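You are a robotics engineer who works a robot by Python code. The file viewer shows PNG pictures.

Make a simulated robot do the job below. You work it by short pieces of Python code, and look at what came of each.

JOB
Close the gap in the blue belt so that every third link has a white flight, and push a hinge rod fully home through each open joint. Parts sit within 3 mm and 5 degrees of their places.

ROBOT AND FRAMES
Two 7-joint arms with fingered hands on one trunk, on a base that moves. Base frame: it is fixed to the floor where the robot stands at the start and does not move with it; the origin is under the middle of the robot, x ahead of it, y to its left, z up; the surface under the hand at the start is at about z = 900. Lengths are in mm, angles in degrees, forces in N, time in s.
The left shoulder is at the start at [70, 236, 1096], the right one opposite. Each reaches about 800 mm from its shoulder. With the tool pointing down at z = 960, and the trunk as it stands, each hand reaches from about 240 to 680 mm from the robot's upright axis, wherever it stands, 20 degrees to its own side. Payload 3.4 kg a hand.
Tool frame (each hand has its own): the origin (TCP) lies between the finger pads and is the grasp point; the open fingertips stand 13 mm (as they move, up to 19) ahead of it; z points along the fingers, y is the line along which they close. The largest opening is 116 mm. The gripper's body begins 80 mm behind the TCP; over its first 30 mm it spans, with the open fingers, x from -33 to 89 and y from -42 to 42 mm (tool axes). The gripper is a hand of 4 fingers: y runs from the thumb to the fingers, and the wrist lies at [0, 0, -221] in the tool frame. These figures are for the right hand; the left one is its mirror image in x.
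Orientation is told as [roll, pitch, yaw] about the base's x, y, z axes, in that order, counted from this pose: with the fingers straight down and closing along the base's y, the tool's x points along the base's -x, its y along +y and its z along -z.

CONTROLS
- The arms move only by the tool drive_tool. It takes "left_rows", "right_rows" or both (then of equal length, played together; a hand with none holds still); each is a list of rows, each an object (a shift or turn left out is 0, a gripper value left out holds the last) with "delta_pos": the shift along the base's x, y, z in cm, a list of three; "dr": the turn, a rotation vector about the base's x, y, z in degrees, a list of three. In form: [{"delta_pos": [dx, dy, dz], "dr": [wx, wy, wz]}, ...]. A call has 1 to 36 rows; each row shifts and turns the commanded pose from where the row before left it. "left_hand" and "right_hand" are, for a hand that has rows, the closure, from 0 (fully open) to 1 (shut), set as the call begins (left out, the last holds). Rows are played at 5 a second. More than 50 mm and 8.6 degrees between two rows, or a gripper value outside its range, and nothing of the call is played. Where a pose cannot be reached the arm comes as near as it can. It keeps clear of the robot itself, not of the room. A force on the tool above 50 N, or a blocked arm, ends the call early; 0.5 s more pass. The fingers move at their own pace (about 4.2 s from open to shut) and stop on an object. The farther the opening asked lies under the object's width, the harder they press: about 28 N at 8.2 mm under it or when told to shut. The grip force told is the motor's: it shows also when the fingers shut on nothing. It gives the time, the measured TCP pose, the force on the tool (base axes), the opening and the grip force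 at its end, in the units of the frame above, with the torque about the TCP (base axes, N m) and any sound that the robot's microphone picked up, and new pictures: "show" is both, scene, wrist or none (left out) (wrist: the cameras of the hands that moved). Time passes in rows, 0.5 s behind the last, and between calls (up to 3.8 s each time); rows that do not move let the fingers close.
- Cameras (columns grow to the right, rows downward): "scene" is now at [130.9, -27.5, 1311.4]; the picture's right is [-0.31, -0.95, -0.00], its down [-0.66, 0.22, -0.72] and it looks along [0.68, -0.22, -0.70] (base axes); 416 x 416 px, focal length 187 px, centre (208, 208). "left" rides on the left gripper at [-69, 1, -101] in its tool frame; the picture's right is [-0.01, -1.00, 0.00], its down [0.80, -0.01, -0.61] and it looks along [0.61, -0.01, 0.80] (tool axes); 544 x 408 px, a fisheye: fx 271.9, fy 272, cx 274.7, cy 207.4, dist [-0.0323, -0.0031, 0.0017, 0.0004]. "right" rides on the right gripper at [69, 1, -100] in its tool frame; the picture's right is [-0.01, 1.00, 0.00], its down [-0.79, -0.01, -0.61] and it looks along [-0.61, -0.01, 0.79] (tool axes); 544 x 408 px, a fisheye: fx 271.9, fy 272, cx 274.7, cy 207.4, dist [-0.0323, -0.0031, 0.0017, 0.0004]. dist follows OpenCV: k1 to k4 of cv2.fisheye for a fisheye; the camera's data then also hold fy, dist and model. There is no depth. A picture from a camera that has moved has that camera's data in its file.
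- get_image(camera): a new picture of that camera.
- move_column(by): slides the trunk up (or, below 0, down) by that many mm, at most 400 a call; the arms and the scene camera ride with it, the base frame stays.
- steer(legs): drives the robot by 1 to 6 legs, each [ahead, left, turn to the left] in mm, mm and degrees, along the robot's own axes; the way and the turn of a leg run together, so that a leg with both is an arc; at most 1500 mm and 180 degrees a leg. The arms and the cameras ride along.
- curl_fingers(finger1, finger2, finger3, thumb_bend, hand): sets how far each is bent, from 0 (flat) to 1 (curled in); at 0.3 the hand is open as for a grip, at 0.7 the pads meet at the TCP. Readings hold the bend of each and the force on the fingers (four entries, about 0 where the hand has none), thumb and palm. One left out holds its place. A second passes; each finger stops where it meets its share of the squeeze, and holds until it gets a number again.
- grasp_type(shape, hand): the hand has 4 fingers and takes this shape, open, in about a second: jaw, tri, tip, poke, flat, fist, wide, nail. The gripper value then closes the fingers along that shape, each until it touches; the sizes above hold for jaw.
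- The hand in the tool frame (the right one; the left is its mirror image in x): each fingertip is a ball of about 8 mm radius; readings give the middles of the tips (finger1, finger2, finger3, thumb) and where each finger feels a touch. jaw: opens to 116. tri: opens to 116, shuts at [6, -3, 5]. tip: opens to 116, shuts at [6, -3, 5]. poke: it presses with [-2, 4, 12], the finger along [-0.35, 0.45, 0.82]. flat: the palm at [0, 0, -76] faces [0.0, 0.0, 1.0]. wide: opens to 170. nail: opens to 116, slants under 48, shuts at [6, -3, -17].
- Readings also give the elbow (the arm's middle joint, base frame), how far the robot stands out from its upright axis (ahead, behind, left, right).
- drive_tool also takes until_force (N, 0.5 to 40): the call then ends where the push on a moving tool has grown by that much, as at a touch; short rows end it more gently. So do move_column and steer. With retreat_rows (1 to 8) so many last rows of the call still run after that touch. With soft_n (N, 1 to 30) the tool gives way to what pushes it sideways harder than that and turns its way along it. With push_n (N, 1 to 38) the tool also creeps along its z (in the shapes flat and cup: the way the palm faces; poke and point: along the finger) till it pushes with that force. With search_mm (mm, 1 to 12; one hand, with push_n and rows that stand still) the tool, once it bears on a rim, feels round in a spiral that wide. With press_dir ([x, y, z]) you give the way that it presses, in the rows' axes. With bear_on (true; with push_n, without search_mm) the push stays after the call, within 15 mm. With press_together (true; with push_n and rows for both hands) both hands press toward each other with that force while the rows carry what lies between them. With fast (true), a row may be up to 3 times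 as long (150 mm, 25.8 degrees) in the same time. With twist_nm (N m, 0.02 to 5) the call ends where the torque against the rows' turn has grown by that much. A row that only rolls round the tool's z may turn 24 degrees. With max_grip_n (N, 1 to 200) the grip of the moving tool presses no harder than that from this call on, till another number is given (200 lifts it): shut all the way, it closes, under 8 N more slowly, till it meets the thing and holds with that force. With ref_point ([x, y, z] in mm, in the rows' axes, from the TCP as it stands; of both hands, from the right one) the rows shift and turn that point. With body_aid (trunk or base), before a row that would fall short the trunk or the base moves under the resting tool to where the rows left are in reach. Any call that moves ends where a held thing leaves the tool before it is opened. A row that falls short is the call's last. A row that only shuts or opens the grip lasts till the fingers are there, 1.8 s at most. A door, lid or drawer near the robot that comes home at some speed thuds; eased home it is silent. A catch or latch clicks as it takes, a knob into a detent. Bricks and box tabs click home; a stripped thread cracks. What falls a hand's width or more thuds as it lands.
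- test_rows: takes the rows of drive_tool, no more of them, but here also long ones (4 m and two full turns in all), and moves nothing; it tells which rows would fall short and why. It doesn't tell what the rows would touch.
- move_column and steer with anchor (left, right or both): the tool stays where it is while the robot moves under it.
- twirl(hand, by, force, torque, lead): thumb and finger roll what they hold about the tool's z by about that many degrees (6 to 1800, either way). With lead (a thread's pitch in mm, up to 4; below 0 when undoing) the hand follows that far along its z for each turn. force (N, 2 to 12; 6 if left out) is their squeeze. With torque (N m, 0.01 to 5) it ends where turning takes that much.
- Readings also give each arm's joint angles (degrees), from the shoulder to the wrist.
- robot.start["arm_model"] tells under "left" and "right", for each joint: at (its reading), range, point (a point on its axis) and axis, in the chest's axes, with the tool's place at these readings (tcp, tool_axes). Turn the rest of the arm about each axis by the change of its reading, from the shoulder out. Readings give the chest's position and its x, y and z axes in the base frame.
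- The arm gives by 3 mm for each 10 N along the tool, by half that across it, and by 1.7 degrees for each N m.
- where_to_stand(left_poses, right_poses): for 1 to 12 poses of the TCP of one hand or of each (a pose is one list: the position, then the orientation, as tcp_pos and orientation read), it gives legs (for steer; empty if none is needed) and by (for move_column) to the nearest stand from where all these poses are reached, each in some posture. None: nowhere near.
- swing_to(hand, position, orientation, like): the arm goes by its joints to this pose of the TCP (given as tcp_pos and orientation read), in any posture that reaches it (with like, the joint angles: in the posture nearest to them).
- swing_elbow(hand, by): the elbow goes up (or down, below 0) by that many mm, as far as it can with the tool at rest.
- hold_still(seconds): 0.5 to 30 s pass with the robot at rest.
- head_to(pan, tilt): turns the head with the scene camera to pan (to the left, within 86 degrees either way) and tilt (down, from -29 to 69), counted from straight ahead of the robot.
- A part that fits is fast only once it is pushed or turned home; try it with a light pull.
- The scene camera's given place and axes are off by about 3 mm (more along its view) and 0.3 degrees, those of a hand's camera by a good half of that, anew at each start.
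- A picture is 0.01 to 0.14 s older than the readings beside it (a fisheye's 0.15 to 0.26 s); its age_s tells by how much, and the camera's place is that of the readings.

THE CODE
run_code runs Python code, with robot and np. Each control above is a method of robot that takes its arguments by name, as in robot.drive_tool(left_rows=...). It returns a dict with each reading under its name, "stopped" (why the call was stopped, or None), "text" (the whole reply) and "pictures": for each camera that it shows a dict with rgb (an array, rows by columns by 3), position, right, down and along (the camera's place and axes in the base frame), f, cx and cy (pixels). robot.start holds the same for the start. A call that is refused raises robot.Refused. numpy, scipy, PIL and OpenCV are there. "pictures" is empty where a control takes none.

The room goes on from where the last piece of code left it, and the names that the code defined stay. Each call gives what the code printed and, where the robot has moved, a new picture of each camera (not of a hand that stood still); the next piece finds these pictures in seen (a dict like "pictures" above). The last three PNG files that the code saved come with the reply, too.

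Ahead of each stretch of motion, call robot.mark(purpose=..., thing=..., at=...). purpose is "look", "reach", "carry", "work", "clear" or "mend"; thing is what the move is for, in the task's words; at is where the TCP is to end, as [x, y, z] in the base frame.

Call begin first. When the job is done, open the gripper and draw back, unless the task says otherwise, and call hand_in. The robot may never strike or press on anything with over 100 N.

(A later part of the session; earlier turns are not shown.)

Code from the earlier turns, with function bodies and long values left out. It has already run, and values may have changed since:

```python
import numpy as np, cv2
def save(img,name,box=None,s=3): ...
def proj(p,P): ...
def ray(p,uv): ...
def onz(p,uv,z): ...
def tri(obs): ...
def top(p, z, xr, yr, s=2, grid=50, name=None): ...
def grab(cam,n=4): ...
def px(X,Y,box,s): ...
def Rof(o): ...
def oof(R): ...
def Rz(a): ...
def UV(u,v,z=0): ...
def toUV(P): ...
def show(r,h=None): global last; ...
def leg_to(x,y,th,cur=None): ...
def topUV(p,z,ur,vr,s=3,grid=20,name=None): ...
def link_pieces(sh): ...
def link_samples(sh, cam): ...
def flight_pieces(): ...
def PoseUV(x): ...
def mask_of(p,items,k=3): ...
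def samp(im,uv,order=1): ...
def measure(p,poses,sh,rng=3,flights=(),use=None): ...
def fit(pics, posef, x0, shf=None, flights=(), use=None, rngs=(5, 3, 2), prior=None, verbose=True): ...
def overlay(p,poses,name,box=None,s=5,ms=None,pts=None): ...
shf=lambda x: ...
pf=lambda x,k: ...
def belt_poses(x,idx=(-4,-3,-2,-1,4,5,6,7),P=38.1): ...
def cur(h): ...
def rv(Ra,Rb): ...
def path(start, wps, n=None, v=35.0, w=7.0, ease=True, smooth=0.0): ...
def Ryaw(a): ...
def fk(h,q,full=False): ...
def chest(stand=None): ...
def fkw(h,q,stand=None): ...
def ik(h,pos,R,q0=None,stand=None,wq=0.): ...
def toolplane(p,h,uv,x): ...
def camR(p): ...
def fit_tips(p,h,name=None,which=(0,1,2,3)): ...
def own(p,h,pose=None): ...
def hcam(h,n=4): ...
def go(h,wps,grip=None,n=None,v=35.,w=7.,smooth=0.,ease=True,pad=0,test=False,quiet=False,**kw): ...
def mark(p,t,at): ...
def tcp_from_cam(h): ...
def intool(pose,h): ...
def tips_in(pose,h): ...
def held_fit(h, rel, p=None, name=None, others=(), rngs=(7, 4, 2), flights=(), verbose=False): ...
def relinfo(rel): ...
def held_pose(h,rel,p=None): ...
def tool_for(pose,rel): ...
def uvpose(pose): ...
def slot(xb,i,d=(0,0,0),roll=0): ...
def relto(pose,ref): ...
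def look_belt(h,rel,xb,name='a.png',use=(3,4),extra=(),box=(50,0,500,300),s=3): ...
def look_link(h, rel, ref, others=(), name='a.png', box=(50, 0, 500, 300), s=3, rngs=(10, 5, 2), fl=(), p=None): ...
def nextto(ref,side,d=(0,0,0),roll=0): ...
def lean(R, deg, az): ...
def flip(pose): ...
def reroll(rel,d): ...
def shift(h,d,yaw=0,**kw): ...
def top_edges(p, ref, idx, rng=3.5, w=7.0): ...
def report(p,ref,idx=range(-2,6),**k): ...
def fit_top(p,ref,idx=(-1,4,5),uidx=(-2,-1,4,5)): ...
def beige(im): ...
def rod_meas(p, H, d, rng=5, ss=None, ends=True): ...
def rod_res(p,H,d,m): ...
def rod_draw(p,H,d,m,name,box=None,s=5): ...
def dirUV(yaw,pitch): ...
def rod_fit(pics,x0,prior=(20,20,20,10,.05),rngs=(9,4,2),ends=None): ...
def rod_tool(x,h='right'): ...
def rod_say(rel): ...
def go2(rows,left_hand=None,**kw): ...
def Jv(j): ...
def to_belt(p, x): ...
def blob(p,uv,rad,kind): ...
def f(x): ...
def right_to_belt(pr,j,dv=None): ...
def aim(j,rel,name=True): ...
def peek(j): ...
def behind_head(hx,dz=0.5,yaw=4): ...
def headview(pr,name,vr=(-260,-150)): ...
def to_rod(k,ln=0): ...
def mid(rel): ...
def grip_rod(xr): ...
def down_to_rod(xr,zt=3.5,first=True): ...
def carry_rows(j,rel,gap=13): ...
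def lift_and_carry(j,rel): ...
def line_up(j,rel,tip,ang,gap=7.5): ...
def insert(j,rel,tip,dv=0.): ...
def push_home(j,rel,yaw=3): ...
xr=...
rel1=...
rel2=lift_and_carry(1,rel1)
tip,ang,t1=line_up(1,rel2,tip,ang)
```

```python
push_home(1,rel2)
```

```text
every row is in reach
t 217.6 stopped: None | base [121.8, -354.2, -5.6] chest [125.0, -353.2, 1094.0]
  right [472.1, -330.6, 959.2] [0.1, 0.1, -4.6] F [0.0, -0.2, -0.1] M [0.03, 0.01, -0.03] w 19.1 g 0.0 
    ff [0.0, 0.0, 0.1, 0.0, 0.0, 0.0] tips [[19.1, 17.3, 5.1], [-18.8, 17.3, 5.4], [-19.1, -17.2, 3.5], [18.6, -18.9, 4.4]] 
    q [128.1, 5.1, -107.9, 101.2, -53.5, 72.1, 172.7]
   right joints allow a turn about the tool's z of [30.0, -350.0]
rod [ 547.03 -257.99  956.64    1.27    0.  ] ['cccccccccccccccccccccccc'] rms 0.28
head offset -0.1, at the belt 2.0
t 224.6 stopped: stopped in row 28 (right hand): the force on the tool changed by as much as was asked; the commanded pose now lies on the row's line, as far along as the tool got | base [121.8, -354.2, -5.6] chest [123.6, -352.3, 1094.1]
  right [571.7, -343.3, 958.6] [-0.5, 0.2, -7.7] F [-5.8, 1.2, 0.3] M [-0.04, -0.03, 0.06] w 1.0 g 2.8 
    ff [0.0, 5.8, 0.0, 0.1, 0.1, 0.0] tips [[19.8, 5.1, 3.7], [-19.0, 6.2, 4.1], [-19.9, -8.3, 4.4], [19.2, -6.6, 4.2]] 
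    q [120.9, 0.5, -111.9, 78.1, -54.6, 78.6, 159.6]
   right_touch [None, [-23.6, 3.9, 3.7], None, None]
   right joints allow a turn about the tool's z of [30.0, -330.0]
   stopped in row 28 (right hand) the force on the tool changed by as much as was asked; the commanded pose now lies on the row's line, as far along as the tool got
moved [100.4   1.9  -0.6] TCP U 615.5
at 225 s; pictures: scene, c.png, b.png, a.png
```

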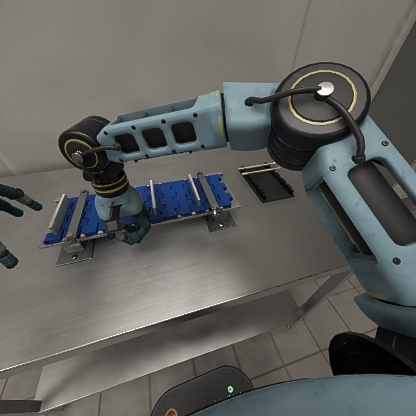

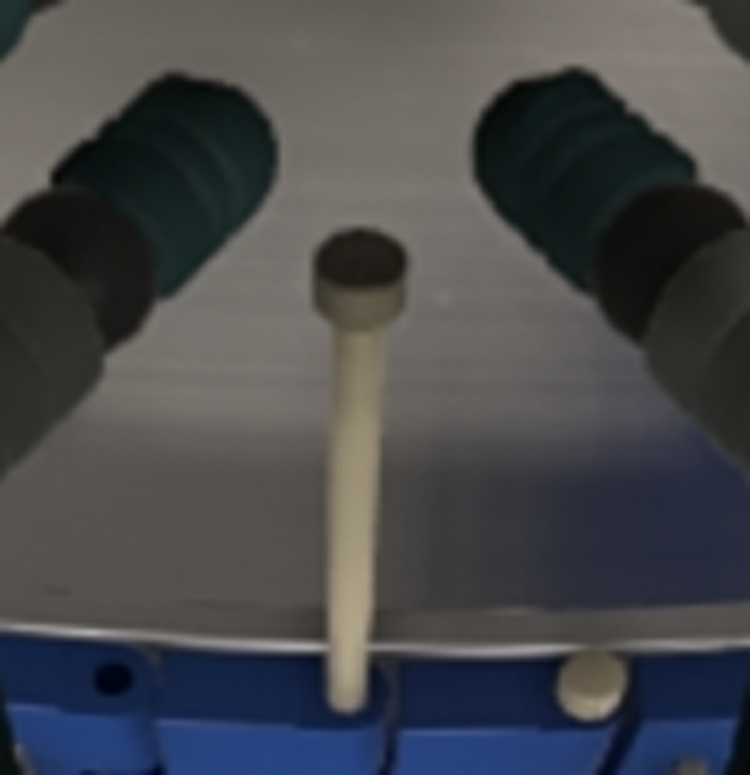

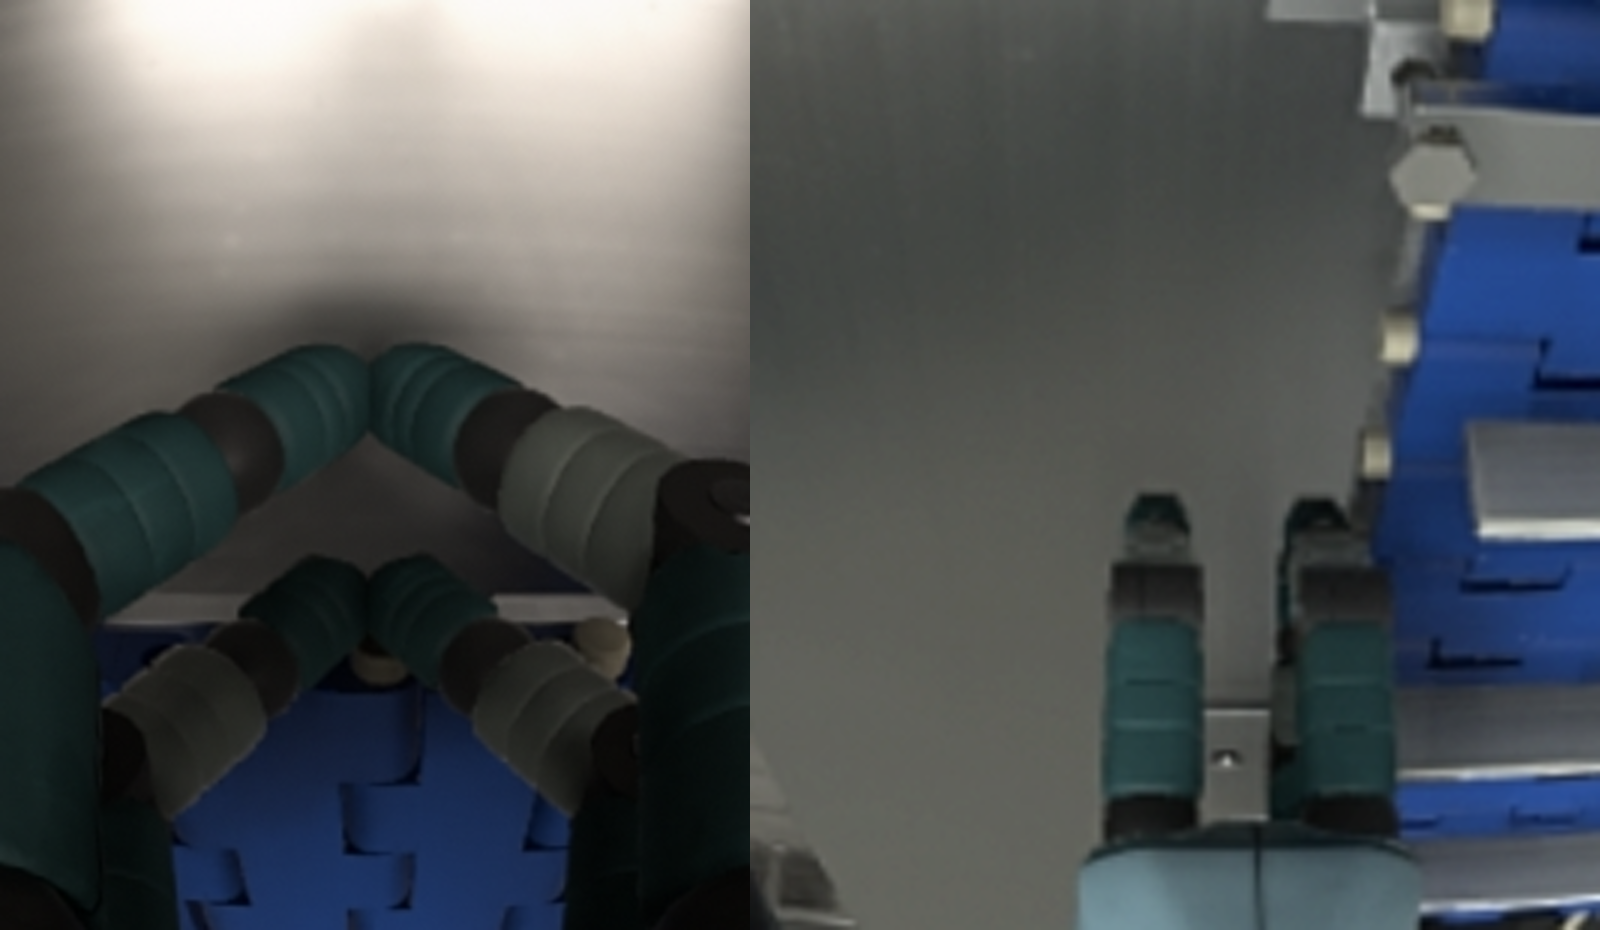

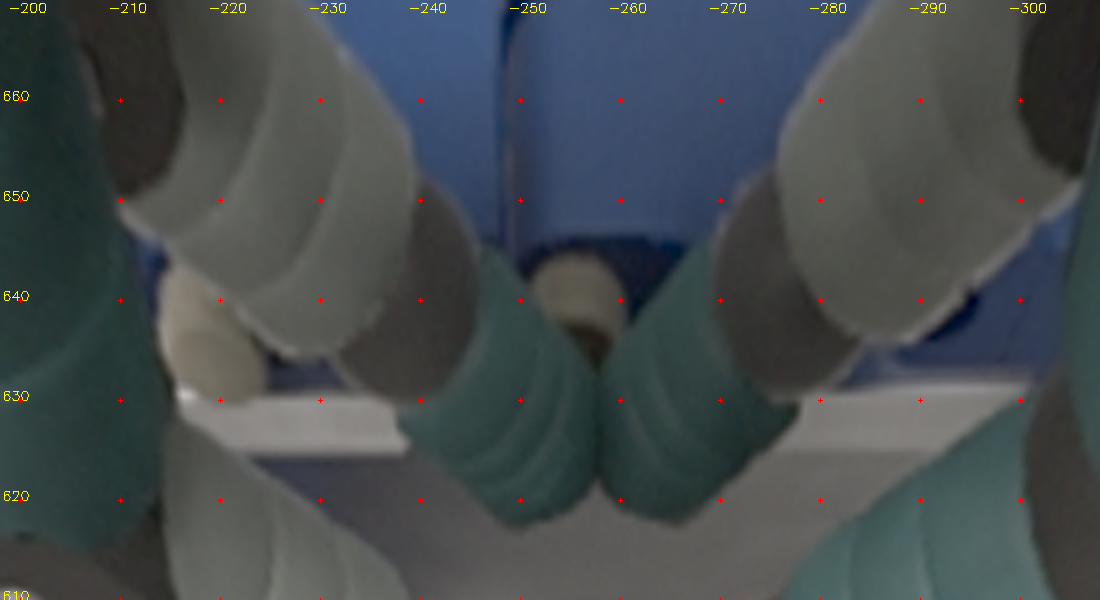

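```python
rel1=None
xr=to_rod(3,11)
if xr is not None: xr=down_to_rod(xr,3.4)
if xr is not None: rel1=grip_rod(xr); print(rel1)
```

```text
21 every row is in reach
t 230.1 stopped: None | base [121.8, -354.2, -5.6] chest [125.4, -355.0, 1096.1]
  right [706.1, -825.4, 950.5] [-10.7, -0.1, 81.5] F [0.0, 0.2, -0.2] M [0.02, -0.02, 0.01] w 16.1 g 0.1 
    ff [0.0, 0.0, 0.1, 0.0, 0.0, 0.0] tips [[18.3, 15.9, 4.3], [-18.7, 16.8, 5.1], [-18.5, -15.7, 5.4], [19.2, -15.8, 4.0]] 
    q [107.1, 42.8, -109.8, 48.5, -76.4, 81.6, 6.6]
   right joints allow a turn about the tool's z of [170.0, -170.0]
rod [ 818.49 -778.14  929.54   89.98   -0.  ] ['ccccccccccccccccccccccccccccccccccht'] rms 0.15
  in tool: head [64.1  3.7 20.5] at TCP [ 0.   3.9 20.6] tip [-92.9   4.1  20.7]
t 231.5 stopped: None | base [121.8, -354.2, -5.6] chest [125.4, -355.1, 1096.1]
  right [707.1, -824.4, 934.7] [-10.6, -0.1, 81.5] F [-0.5, 0.4, 0.2] M [0.02, -0.01, 0.01] w 16.1 g 0.1 
    ff [0.0, 0.0, 0.0, 0.1, 0.1, 0.0] tips [[18.3, 15.9, 4.3], [-18.7, 16.8, 5.1], [-18.5, -15.7, 5.4], [19.2, -15.8, 4.0]] 
    q [105.6, 43.6, -110.0, 50.2, -76.8, 79.6, 7.5]
   right joints allow a turn about the tool's z of [170.0, -180.0]
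rod [ 819.88 -778.87  929.22   90.01   -0.  ] ['ccccccccccccccccccccccccccccccccccht'] rms 0.16
  in tool: head [65.9  0.3  5.4] at TCP [0.  0.5 5.5] tip [-91.1   0.8   5.6]
t 232.1 stopped: None | base [121.8, -354.2, -5.6] chest [125.4, -355.1, 1096.1]
  right [707.6, -825.0, 933.0] [-10.7, -0.2, 81.5] F [-0.4, -0.7, -1.5] M [0.0, 0.02, -0.02] w 16.1 g 0.0 
    ff [0.1, 0.0, 0.1, 0.1, 0.0, 0.0] tips [[18.3, 15.9, 4.3], [-18.7, 16.8, 5.1], [-18.5, -15.7, 5.4], [19.2, -15.8, 4.0]] 
    q [105.4, 43.5, -110.0, 50.1, -76.7, 79.4, 7.4]
   right joints allow a turn about the tool's z of [170.0, -180.0]
rod [ 820.28 -779.39  929.94   89.94   -0.  ] ['ccccccccccccccccccccccccccccccccccht'] rms 0.13
  in tool: head [65.9 -0.   2.9] at TCP [0.  0.1 3.1] tip [-91.1   0.3   3.4]
t 234.0 stopped: None | base [121.8, -354.2, -5.6] chest [125.4, -355.0, 1096.1]
  right [707.6, -825.0, 932.9] [-10.6, -0.2, 81.5] F [-0.8, -0.1, -0.7] M [-0.04, 0.0, -0.03] w 2.7 g 6.0 
    ff [5.2, 5.7, 5.7, 0.0, 5.2, 0.0] tips [[18.9, 9.2, 3.6], [-18.8, 8.9, 4.4], [-19.5, -8.8, 4.5], [19.0, -9.3, 4.2]] 
    q [105.4, 43.5, -110.0, 50.1, -76.7, 79.4, 7.4]
   left_mean force [-0.08, 0.02, 0.02]
   right_mean force [-0.04, -0.21, 0.23]
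   right_touch [[19.6, 3.1, 4.4], [-18.6, 2.7, 3.8], [-19.3, -3.1, 4.7], [19.5, -3.7, 3.0]]
   right joints allow a turn about the tool's z of [170.0, -180.0]
rod [ 820.54 -779.48  931.93   89.92    0.  ] ['ccccccccccccccccccccccccccccccccccht'] rms 0.25
  in tool: head [66.  -0.7  0.9] at TCP [ 0.  -0.5  1.1] tip [-91.   -0.4   1.4]
(array([65.9818526 , -0.65850526,  0.87724616]), array([-0.99999313,  0.00186859,  0.00320132]))
at 234 s; pictures: scene, right, a.png
```

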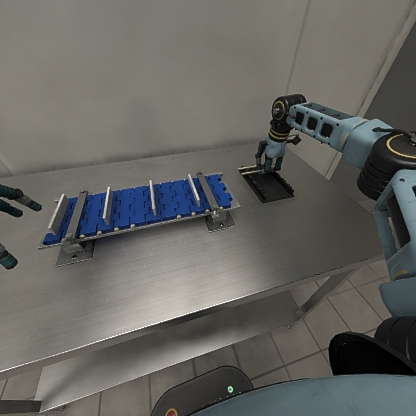

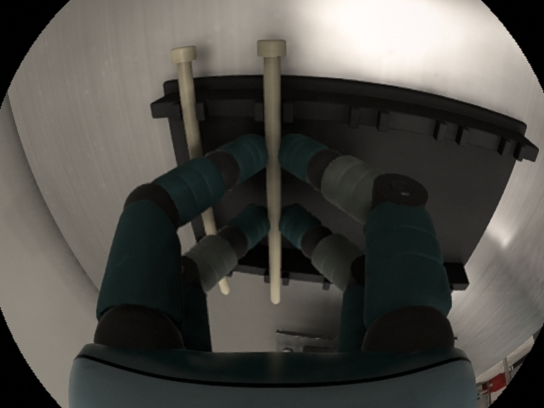

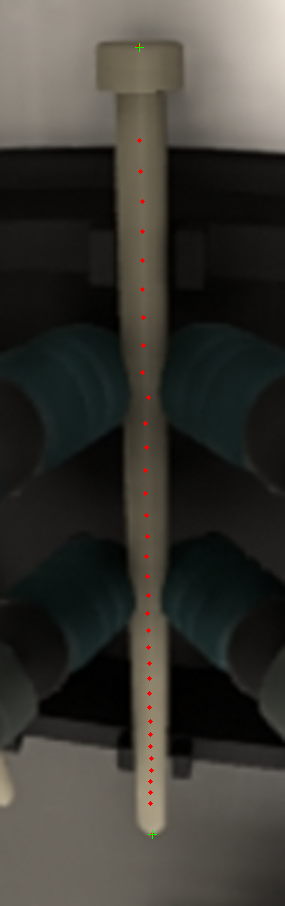

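```python
rel2=lift_and_carry(3,rel1)
if rel2 is not None: tip,ang,t1=aim(3,rel2)
```

```text
t 234.8 stopped: None | base [121.8, -354.2, -5.6] chest [125.4, -355.0, 1096.1]
  right [707.4, -824.5, 939.4] [-10.7, -0.2, 81.6] F [0.1, -0.1, 0.6] M [0.0, -0.04, 0.01] w 2.7 g 5.7 
    ff [5.2, 5.7, 5.6, 0.0, 5.2, 0.1] tips [[18.9, 9.2, 3.6], [-18.8, 8.9, 4.4], [-19.5, -8.8, 4.5], [19.0, -9.3, 4.2]] 
    q [105.9, 43.2, -109.8, 49.5, -76.7, 80.2, 7.1]
   right_touch [[19.1, 2.4, 4.2], [-18.8, 3.5, 4.1], [-18.3, -3.3, 4.0], [18.8, -3.1, 3.0]]
   right joints allow a turn about the tool's z of [170.0, -180.0]
rod [ 820.29 -779.07  938.49   89.94   -0.  ] ['cccccccccccccccccccccccccccccccccht'] rms 0.15
  in tool: head [66.  -0.6  0.8] at TCP [ 0.  -0.5  1. ] tip [-91.   -0.5   1.3]
20 every row is in reach
t 240.1 stopped: None | base [121.8, -354.2, -5.6] chest [124.1, -352.5, 1096.5]
  right [487.5, -406.3, 960.6] [-0.2, -0.2, -8.1] F [0.6, -0.2, -0.3] M [-0.03, 0.02, -0.01] w 2.7 g 6.1 
    ff [5.1, 5.8, 5.7, 0.0, 5.1, 0.1] tips [[18.9, 9.2, 3.6], [-18.8, 8.9, 4.4], [-19.5, -8.8, 4.5], [19.0, -9.3, 4.2]] 
    q [127.9, 19.5, -110.3, 109.9, -58.0, 74.2, 171.6]
   right_touch [[18.8, 2.9, 3.7], [-19.5, 3.1, 3.7], [-19.8, -2.1, 4.7], [19.2, -3.1, 3.5]]
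   right joints allow a turn about the tool's z of [40.0, -350.0]
[ 488.019611   -406.23494846  959.74218622]
rod [ 471.77 -331.5   959.71   -0.01    0.  ] ['cccccccccccccccccccccccccht'] rms 0.53
rod [ 471.83 -331.62  957.12    0.04    0.77] ['cccccccccccccccccccccccccht', 'cccccccccccccccccht'] rms 0.79
  sway [ 0.33 -0.51] off [-3.4 -0.   0. ] | tip-hole: right only [-16.    0.1   1.5] both [-16.    0.1   1. ] yaw,pitch [0.04 0.77]
at 240 s; pictures: scene, right, a.png
```

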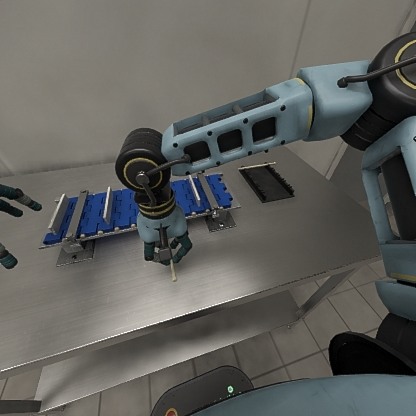

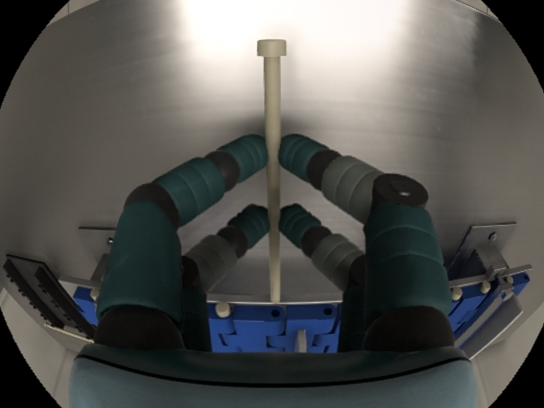

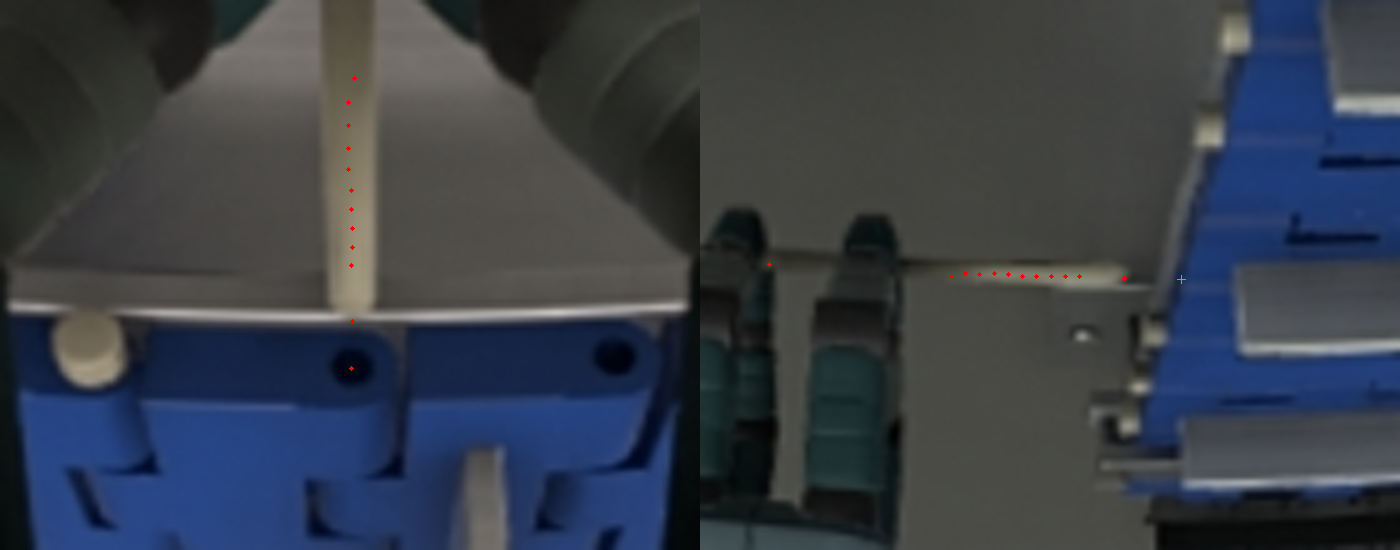

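```python
tip[2]=0.7
tip,ang,t1=line_up(3,rel2,tip,ang)
if max(abs(tip[1]),abs(tip[2]))<1.8: pr=insert(3,rel2,tip,dv=0.4)
```

```text
t 241.0 stopped: None | base [121.8, -354.2, -5.6] chest [124.3, -352.5, 1096.5]
  right [496.1, -409.4, 959.1] [-0.2, -0.1, -8.1] F [0.3, 0.2, 0.1] M [-0.05, -0.03, -0.01] w 2.7 g 5.9 
    ff [5.1, 5.7, 5.6, 0.1, 5.1, 0.0] tips [[18.9, 9.2, 3.6], [-18.8, 8.9, 4.4], [-19.5, -8.8, 4.5], [19.0, -9.3, 4.2]] 
    q [127.2, 19.4, -110.8, 108.4, -58.3, 74.4, 170.3]
   right_touch [[19.3, 2.6, 4.2], [-18.9, 3.2, 4.0], [-19.0, -2.9, 4.6], [18.9, -3.2, 3.5]]
   right joints allow a turn about the tool's z of [40.0, -350.0]
rod [ 478.61 -333.17  958.22   -0.06   -0.1 ] ['cccccccccccccccccccccccccht'] rms 0.55
rod [ 478.6  -333.31  955.88    0.01    0.71] ['cccccccccccccccccccccccccht', 'ccccccccccccccccccccht'] rms 0.80
  sway [ 0.28 -0.5 ] off [-5.5  0.1  0. ] | tip-hole: right only [-9.2 -1.7 -0.3] both [-9.2 -1.7 -0.4] yaw,pitch [0.01 0.71]
t 244.4 stopped: None | base [121.8, -354.2, -5.6] chest [124.2, -352.5, 1096.5]
  right [560.5, -416.8, 958.7] [-0.2, -0.2, -8.1] F [0.1, -0.2, 0.2] M [-0.05, -0.01, -0.01] w 2.6 g 5.8 
    ff [5.2, 5.7, 5.8, 0.0, 5.1, 0.0] tips [[18.9, 9.2, 3.6], [-19.7, 7.7, 4.4], [-19.5, -8.8, 4.5], [19.0, -9.3, 4.2]] 
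    q [122.4, 15.9, -112.2, 93.3, -59.3, 77.8, 160.1]
   right_touch [[19.5, 2.8, 3.5], [-19.2, 2.6, 2.8], [-18.8, -3.0, 2.7], [18.6, -3.0, 2.8]]
   right joints allow a turn about the tool's z of [40.0, -330.0]
moved [64.8  2.  -0.4] of 66.2
at 244 s; pictures: scene, right, a.png, b.png
```

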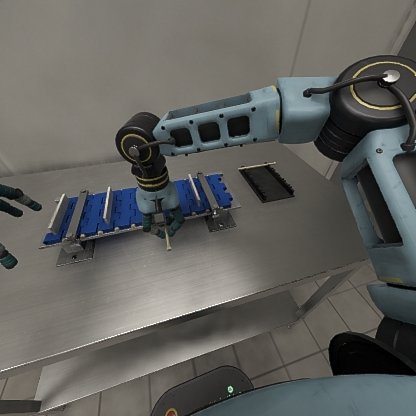

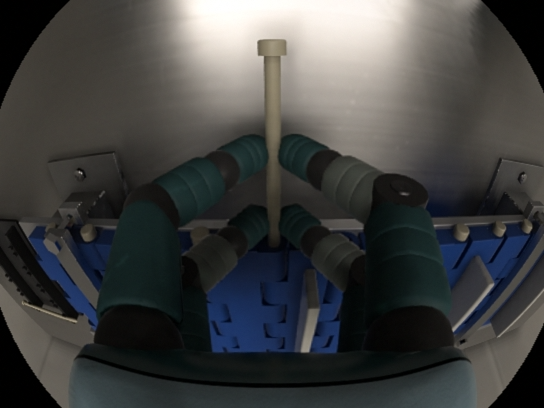

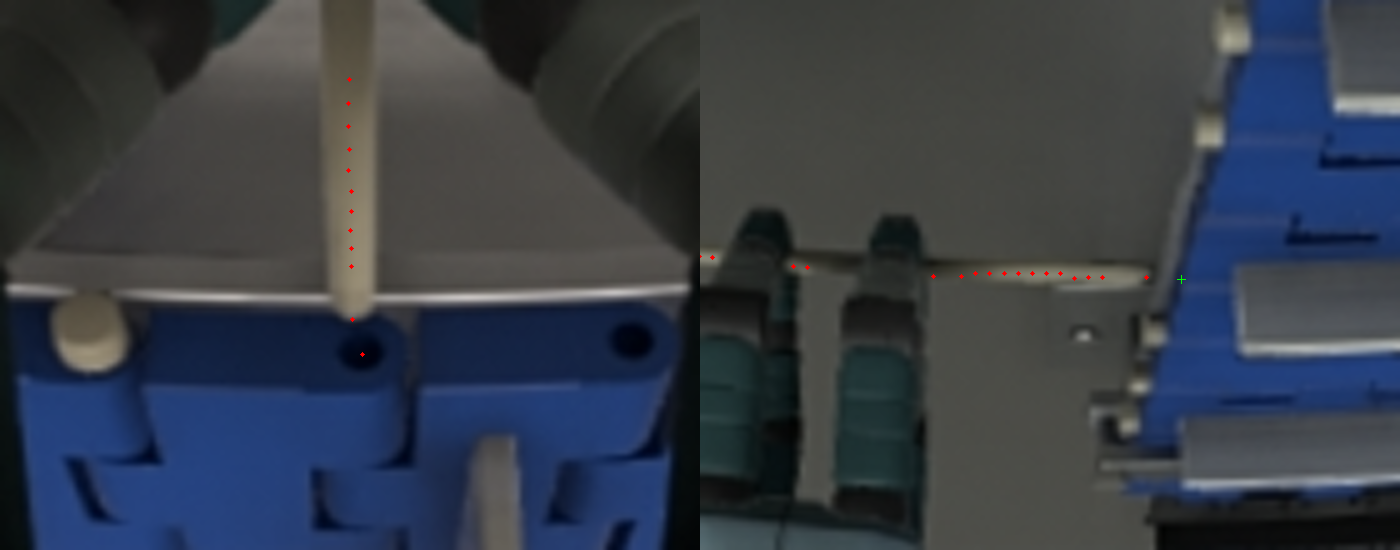

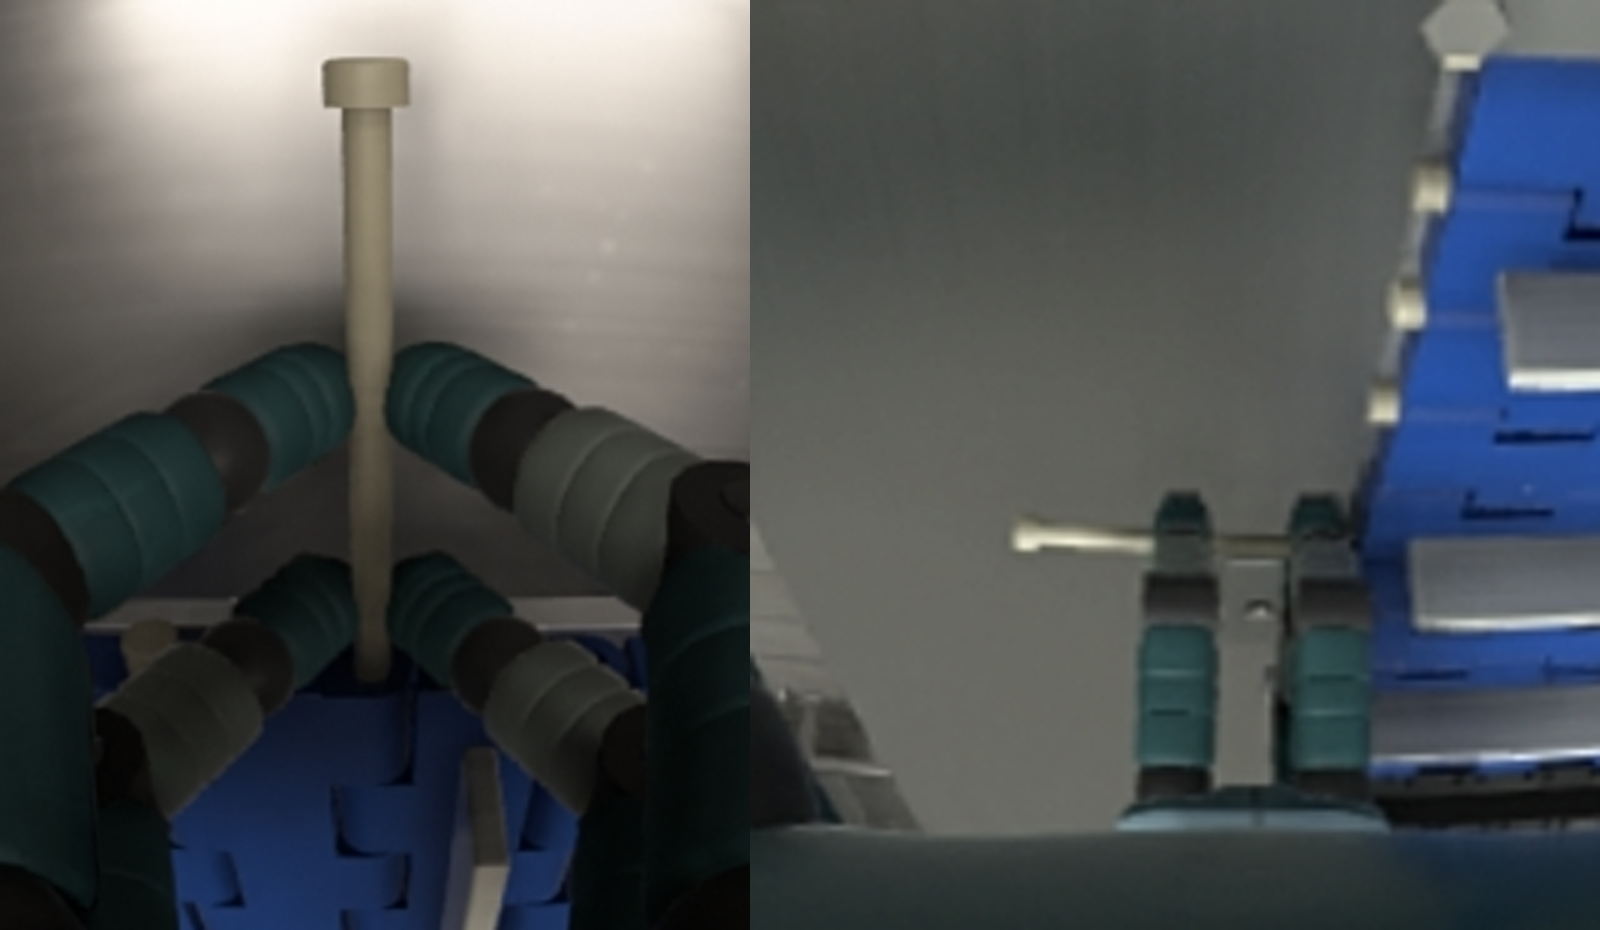

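```python
push_home(3,rel2)
```

```text
every row is in reach
t 247.5 stopped: None | base [121.8, -354.2, -5.6] chest [124.0, -352.5, 1096.5]
  right [464.3, -403.3, 959.1] [0.1, 0.0, -5.3] F [0.1, 0.1, 0.2] M [0.01, -0.04, 0.01] w 19.2 g 0.2 
    ff [0.0, 0.0, 0.1, 0.1, 0.0, 0.0] tips [[18.8, 16.4, 5.0], [-19.9, 17.5, 5.4], [-18.9, -18.3, 5.1], [19.6, -17.1, 3.8]] 
    q [128.3, 20.5, -108.7, 114.4, -58.1, 73.4, 172.6]
   right joints allow a turn about the tool's z of [40.0, -350.0]
rod [ 549.9  -330.23  956.6     0.01    0.  ] ['ccccccccccccccccccccccc'] rms 0.25
head offset 1.0, at the belt 1.0
t 254.2 stopped: stopped in row 28 (right hand): the force on the tool changed by as much as was asked; the commanded pose now lies on the row's line, as far along as the tool got | base [121.8, -354.2, -5.6] chest [123.7, -352.8, 1095.3]
  right [560.7, -416.9, 958.4] [-0.2, 0.1, -8.0] F [-4.5, 0.1, 1.1] M [0.0, -0.02, -0.01] w 0.1 g 3.0 
    ff [0.0, 3.9, 4.6, 0.0, 0.0, 0.1] tips [[18.5, 6.1, 4.7], [-19.0, 6.8, 3.9], [-18.6, -6.3, 4.1], [19.3, -6.7, 4.3]] 
    q [121.7, 15.9, -111.7, 92.5, -59.5, 78.5, 159.7]
   right_touch [None, [-21.6, 2.7, 3.9], [-22.5, -2.5, 3.9], None]
   right joints allow a turn about the tool's z of [40.0, -330.0]
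   stopped in row 28 (right hand) the force on the tool changed by as much as was asked; the commanded pose now lies on the row's line, as far along as the tool got
moved [97.4  0.5 -0.7] TCP U 615.3
at 254 s; pictures: scene, c.png, b.png, a.png
```

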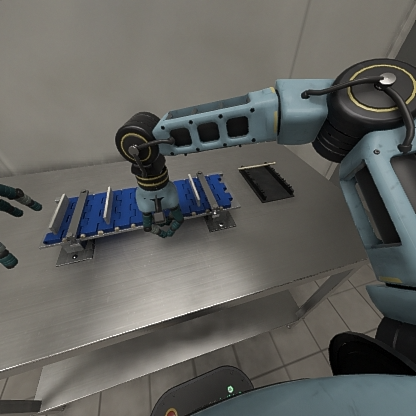

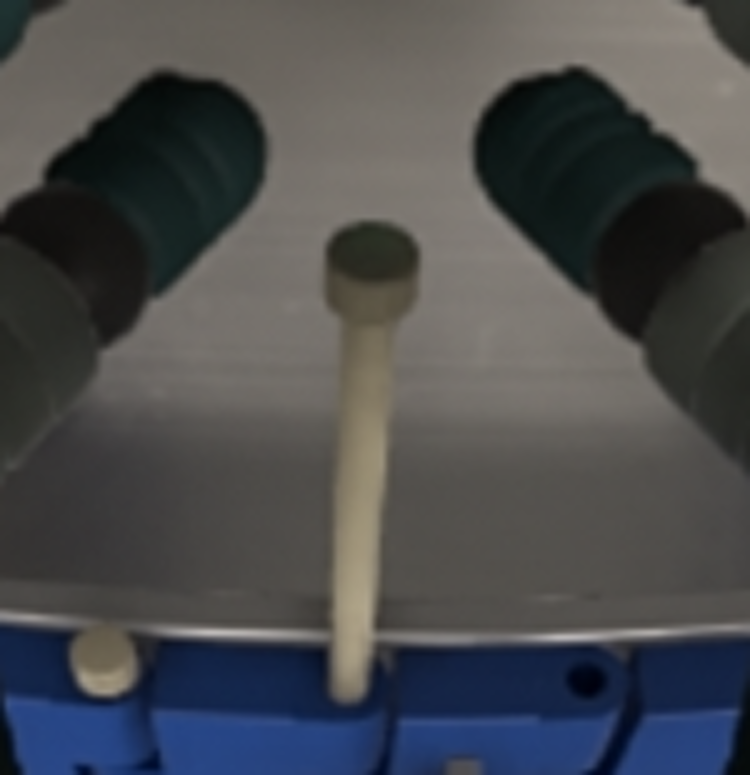

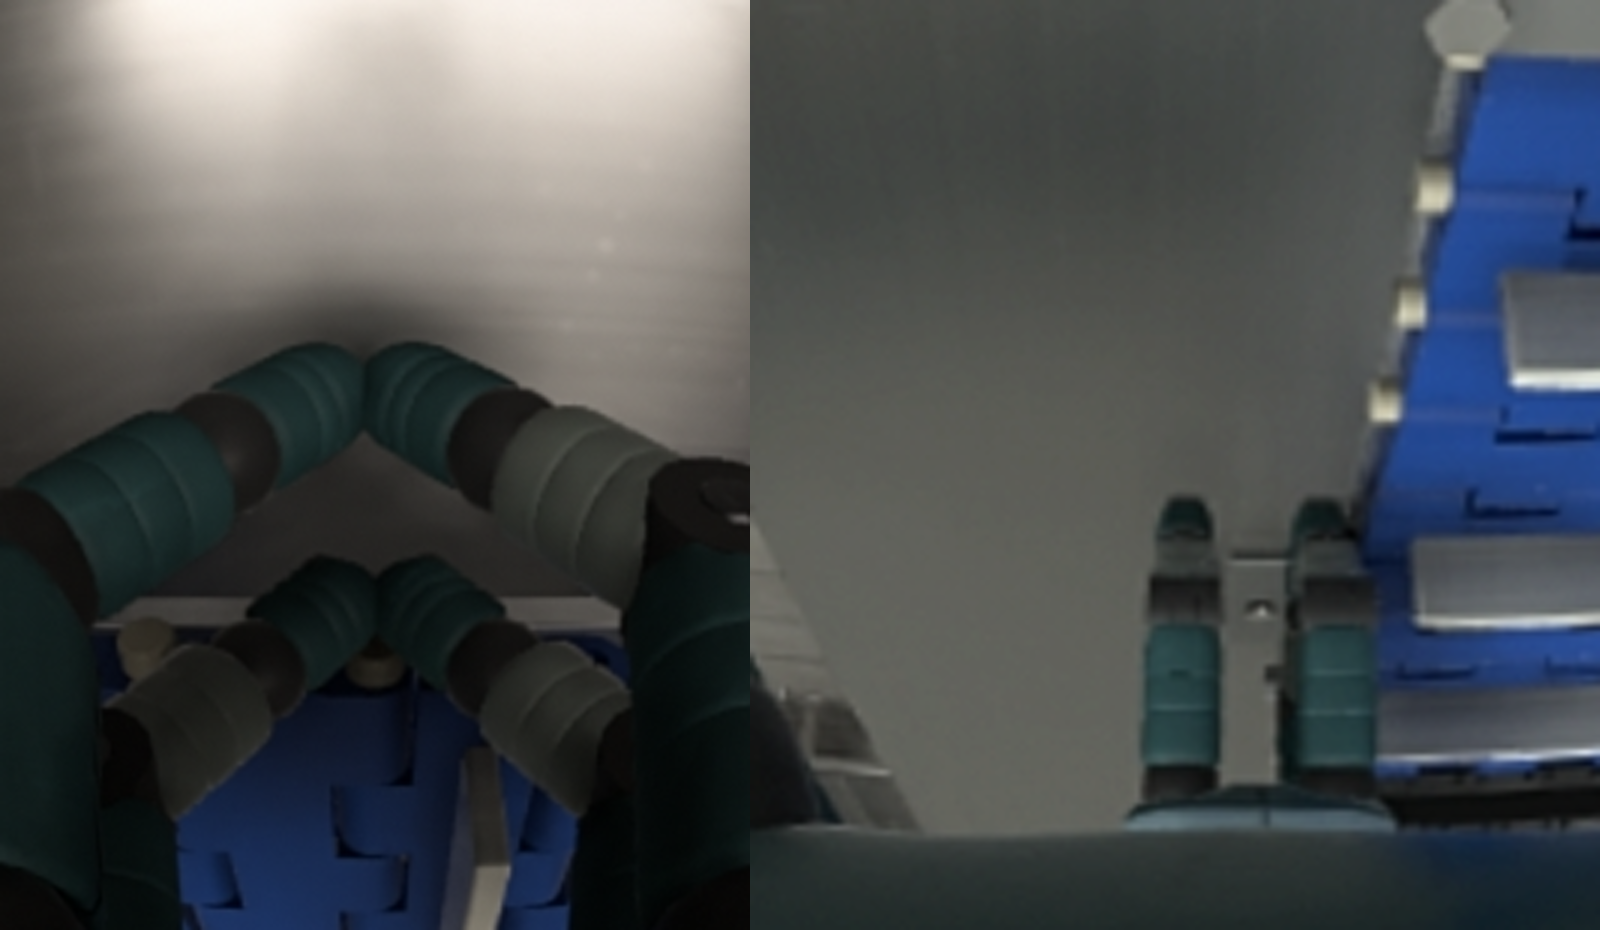

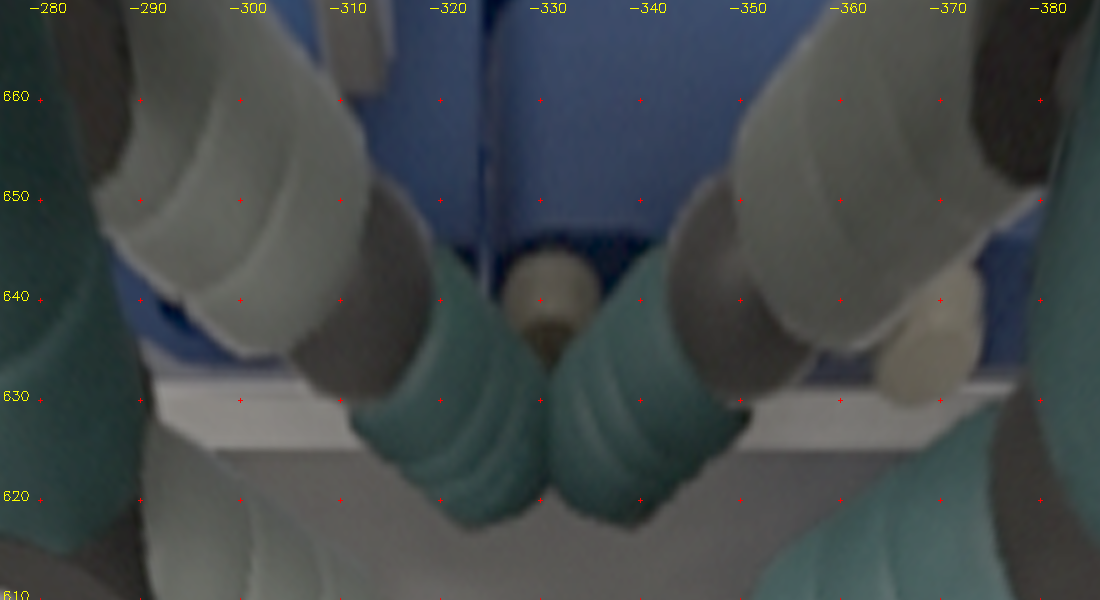

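```python
rel1=None
xr=to_rod(4,19)
if xr is not None: xr=down_to_rod(xr,3.3)
if xr is not None: rel1=grip_rod(xr); print(rel1)
```

```text
21 every row is in reach
t 259.7 stopped: None | base [121.8, -354.2, -5.6] chest [124.2, -353.9, 1096.3]
  right [740.2, -831.0, 950.2] [-18.7, 0.0, 81.7] F [-0.1, 0.7, 0.5] M [-0.02, -0.02, 0.0] w 15.2 g 0.0 
    ff [0.0, 0.1, 0.0, 0.1, 0.1, 0.1] tips [[18.4, 15.8, 4.1], [-19.0, 16.6, 5.3], [-19.0, -15.8, 5.1], [19.3, -16.7, 4.9]] 
    q [104.7, 42.3, -107.0, 47.2, -79.3, 73.5, 6.3]
   right joints allow a turn about the tool's z of [170.0, -170.0]
rod [ 854.92 -777.9   930.07   90.09   -0.  ] ['ccccccccccccccccccccccccccccccccccht'] rms 0.12
  in tool: head [63.2  4.7 19.7] at TCP [ 0.   4.8 19.6] tip [-93.8   4.8  19.6]
t 261.1 stopped: None | base [121.8, -354.2, -5.6] chest [124.2, -354.0, 1096.3]
  right [740.8, -830.1, 934.6] [-18.8, 0.0, 81.6] F [-0.3, 0.7, -0.5] M [0.02, -0.02, 0.0] w 15.2 g 0.1 
    ff [0.0, 0.1, 0.0, 0.1, 0.0, 0.0] tips [[18.4, 15.8, 4.1], [-19.0, 16.6, 5.3], [-19.0, -15.8, 5.1], [19.3, -16.7, 4.9]] 
    q [103.1, 42.7, -107.1, 48.3, -79.6, 71.6, 7.0]
   right joints allow a turn about the tool's z of [170.0, -170.0]
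rod [ 855.26 -779.39  929.88   89.98   -0.  ] ['ccccccccccccccccccccccccccccccccccht'] rms 0.15
  in tool: head [65.7 -0.2  5.1] at TCP [ 0.  -0.2  5. ] tip [-91.3  -0.1   5. ]
t 261.8 stopped: None | base [121.8, -354.2, -5.6] chest [124.3, -353.9, 1096.3]
  right [740.8, -829.2, 932.3] [-18.7, -0.1, 81.7] F [-0.9, 0.0, -0.6] M [0.0, 0.0, 0.0] w 15.2 g 0.0 
    ff [0.0, 0.0, 0.0, 0.0, 0.0, 0.1] tips [[18.4, 15.8, 4.1], [-19.0, 16.6, 5.3], [-19.0, -15.8, 5.1], [19.3, -16.7, 4.9]] 
    q [102.8, 42.5, -107.1, 48.0, -79.6, 71.4, 6.9]
   right joints allow a turn about the tool's z of [170.0, -170.0]
rod [ 854.53 -779.2   930.48   89.97    0.  ] ['ccccccccccccccccccccccccccccccccccht'] rms 0.14
  in tool: head [66.4 -0.5  2. ] at TCP [ 0.  -0.6  2.1] tip [-90.6  -0.6   2.3]
t 262.1 stopped: None | base [121.8, -354.2, -5.6] chest [124.2, -353.9, 1096.3]
  right [740.7, -829.1, 932.2] [-18.7, -0.1, 81.7] F [0.3, -0.1, 0.0] M [0.03, 0.0, 0.01] w 15.2 g 0.0 
    ff [0.0, 0.0, 0.0, 0.0, 0.0, 0.0] tips [[18.4, 15.8, 4.1], [-19.0, 16.6, 5.3], [-19.0, -15.8, 5.1], [19.3, -16.7, 4.9]] 
    q [102.8, 42.5, -107.1, 48.0, -79.6, 71.4, 6.9]
   right joints allow a turn about the tool's z of [170.0, -170.0]
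rod [ 854.62 -778.76  931.     90.07    0.  ] ['ccccccccccccccccccccccccccccccccccht'] rms 0.09
  in tool: head [66.  -0.9  1.5] at TCP [ 0.  -0.8  1.6] tip [-91.   -0.7   1.7]
t 262.7 stopped: None | base [121.8, -354.2, -5.6] chest [124.2, -353.9, 1096.3]
  right [740.5, -829.7, 934.9] [-18.7, -0.1, 81.6] F [0.2, -0.1, -0.3] M [0.02, 0.01, 0.02] w 15.2 g 0.1 
    ff [0.0, 0.0, 0.0, 0.0, 0.0, 0.0] tips [[18.4, 15.8, 4.1], [-19.0, 16.6, 5.3], [-19.0, -15.8, 5.1], [19.3, -16.7, 4.9]] 
    q [103.0, 42.6, -107.1, 48.2, -79.6, 71.6, 7.0]
   right joints allow a turn about the tool's z of [170.0, -170.0]
rod [ 854.77 -779.83  932.34   89.96    0.  ] ['ccccccccccccccccccccccccccccccccccht'] rms 0.13
  in tool: head [66.5 -0.8  2.9] at TCP [ 0.  -0.8  3. ] tip [-90.5  -0.7   3.1]
at 263 s; pictures: scene, right, a.png
```

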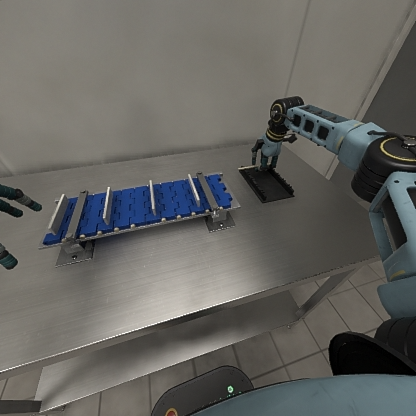

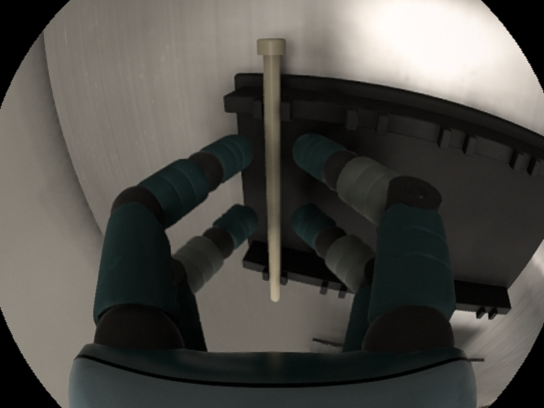

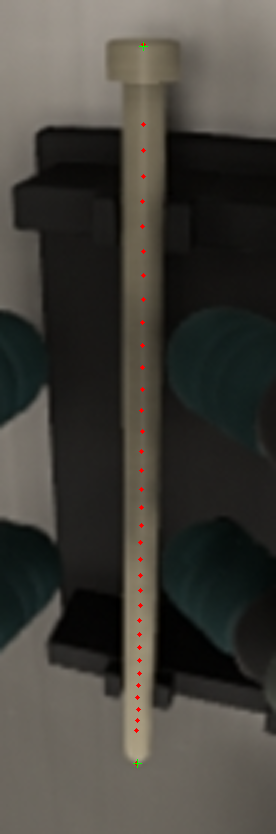

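```python
xr=np.array([854.77,-779.83,932.34,89.96,0.]); rel1=grip_rod(xr)
print(rel1)
```

```text
t 264.4 stopped: None | base [121.8, -354.2, -5.6] chest [124.3, -354.0, 1096.3]
  right [740.6, -829.7, 934.9] [-18.7, -0.1, 81.7] F [0.4, -0.6, -0.1] M [0.0, -0.04, -0.02] w 2.4 g 5.7 
    ff [5.6, 5.7, 5.5, 0.0, 5.9, 0.0] tips [[18.9, 9.1, 4.1], [-18.8, 8.6, 4.2], [-18.9, -7.4, 4.4], [19.2, -7.4, 4.3]] 
    q [103.0, 42.6, -107.1, 48.2, -79.6, 71.6, 7.0]
   left_mean force [-0.13, -0.08, 0.04]
   right_mean force [0.36, 0.06, 0.39]
   right_touch [[18.7, 3.3, 4.7], [-18.7, 2.5, 3.6], [-20.1, -2.7, 5.1], [18.1, -3.4, 4.4]]
   right joints allow a turn about the tool's z of [170.0, -170.0]
rod [ 854.33 -779.88  932.07   90.02   -0.  ] ['cccccccccccccccccccccccccccccccht'] rms 0.22
  in tool: head [66.5 -0.1  2.9] at TCP [ 0.  -0.1  3. ] tip [-90.5  -0.1   3.2]
(array([66.52627408, -0.10686222,  2.90066702]), array([-0.99999833,  0.00003916,  0.00182938]))
at 264 s; pictures: scene, right, a.png
```

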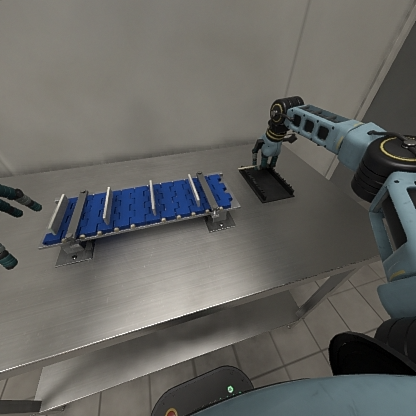

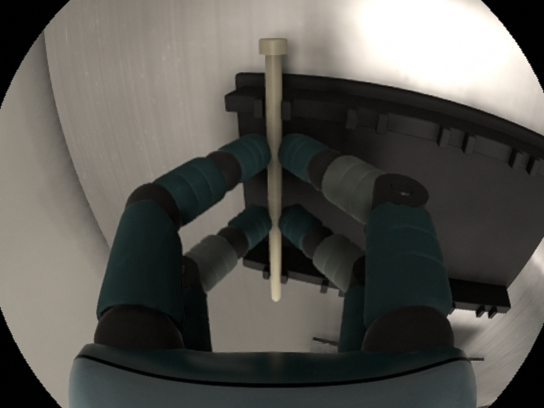

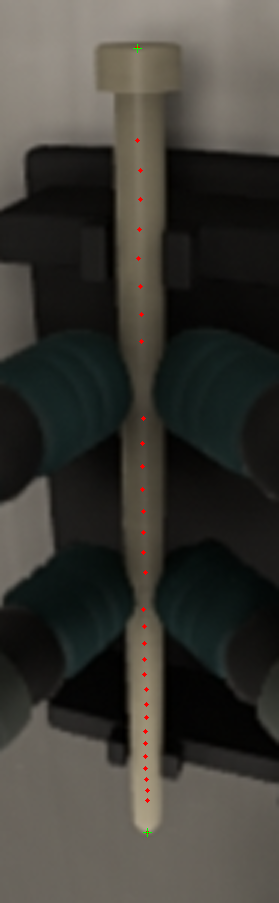

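```python
rel2=lift_and_carry(2,rel1)
print(rel2)
if rel2 is not None:
    tip,ang,t1=aim(2,rel2)
```

```text
t 265.4 stopped: None | base [121.8, -354.2, -5.6] chest [124.3, -353.9, 1096.3]
  right [739.0, -828.3, 940.6] [-18.7, -0.1, 81.7] F [-0.4, 0.4, 0.2] M [0.0, 0.03, -0.01] w 2.5 g 6.2 
    ff [5.8, 5.7, 5.7, 0.0, 5.8, 0.1] tips [[18.9, 9.1, 4.1], [-18.8, 8.6, 4.2], [-18.9, -7.4, 4.4], [19.2, -7.4, 4.3]] 
    q [103.7, 42.5, -106.9, 47.8, -79.6, 72.6, 6.8]
   right_touch [[18.9, 2.7, 3.8], [-19.3, 2.9, 3.7], [-18.1, -2.8, 5.1], [18.9, -2.1, 4.4]]
   right joints allow a turn about the tool's z of [170.0, -170.0]
rod [ 852.52 -778.49  937.48   89.96   -0.  ] ['ccccccccccccccccccccccccccccccht'] rms 0.18
  in tool: head [66.3  0.   3.2] at TCP [ 0.  -0.1  3.3] tip [-90.7  -0.1   3.5]
22 every row is in reach
t 271.1 stopped: None | base [121.8, -354.2, -5.6] chest [125.4, -353.1, 1095.8]
  right [496.2, -368.8, 962.9] [-0.1, 0.0, -7.8] F [0.0, 0.6, 0.5] M [-0.03, -0.05, -0.01] w 0.6 g 6.3 
    ff [5.5, 5.5, 5.7, 0.0, 5.4, 0.0] tips [[18.9, 9.1, 4.1], [-18.8, 8.6, 4.2], [-18.9, -7.4, 4.4], [19.4, -7.8, 5.8]] 
    q [125.1, 12.3, -107.5, 102.4, -57.6, 75.7, 172.6]
   right_touch [[18.6, 2.6, 4.6], [-19.4, 2.9, 3.5], [-19.0, -2.5, 4.4], [19.3, -2.1, 4.4]]
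   right joints allow a turn about the tool's z of [40.0, -350.0]
[ 493.9228505  -367.76539104  961.90658679]
(array([66.29341509,  0.00480393,  3.1649877 ]), array([-0.99999715, -0.0009842 ,  0.00217579]))
rod [ 476.15 -293.49  961.05    0.53   -0.12] ['cccccccccccccccccccccccht'] rms 0.53
rod [ 476.17 -293.71  957.39    0.63    0.99] ['ccccccccccccccccccccccht', 'cccccccccccccccccccht'] rms 0.65
  sway [ 0.32 -0.55] off [-1.7 -0.2  0. ] | tip-hole: right only [-11.7   0.2   2.5] both [-11.7   0.2   1.9] yaw,pitch [0.63 0.99]
at 271 s; pictures: scene, right, a.png
```

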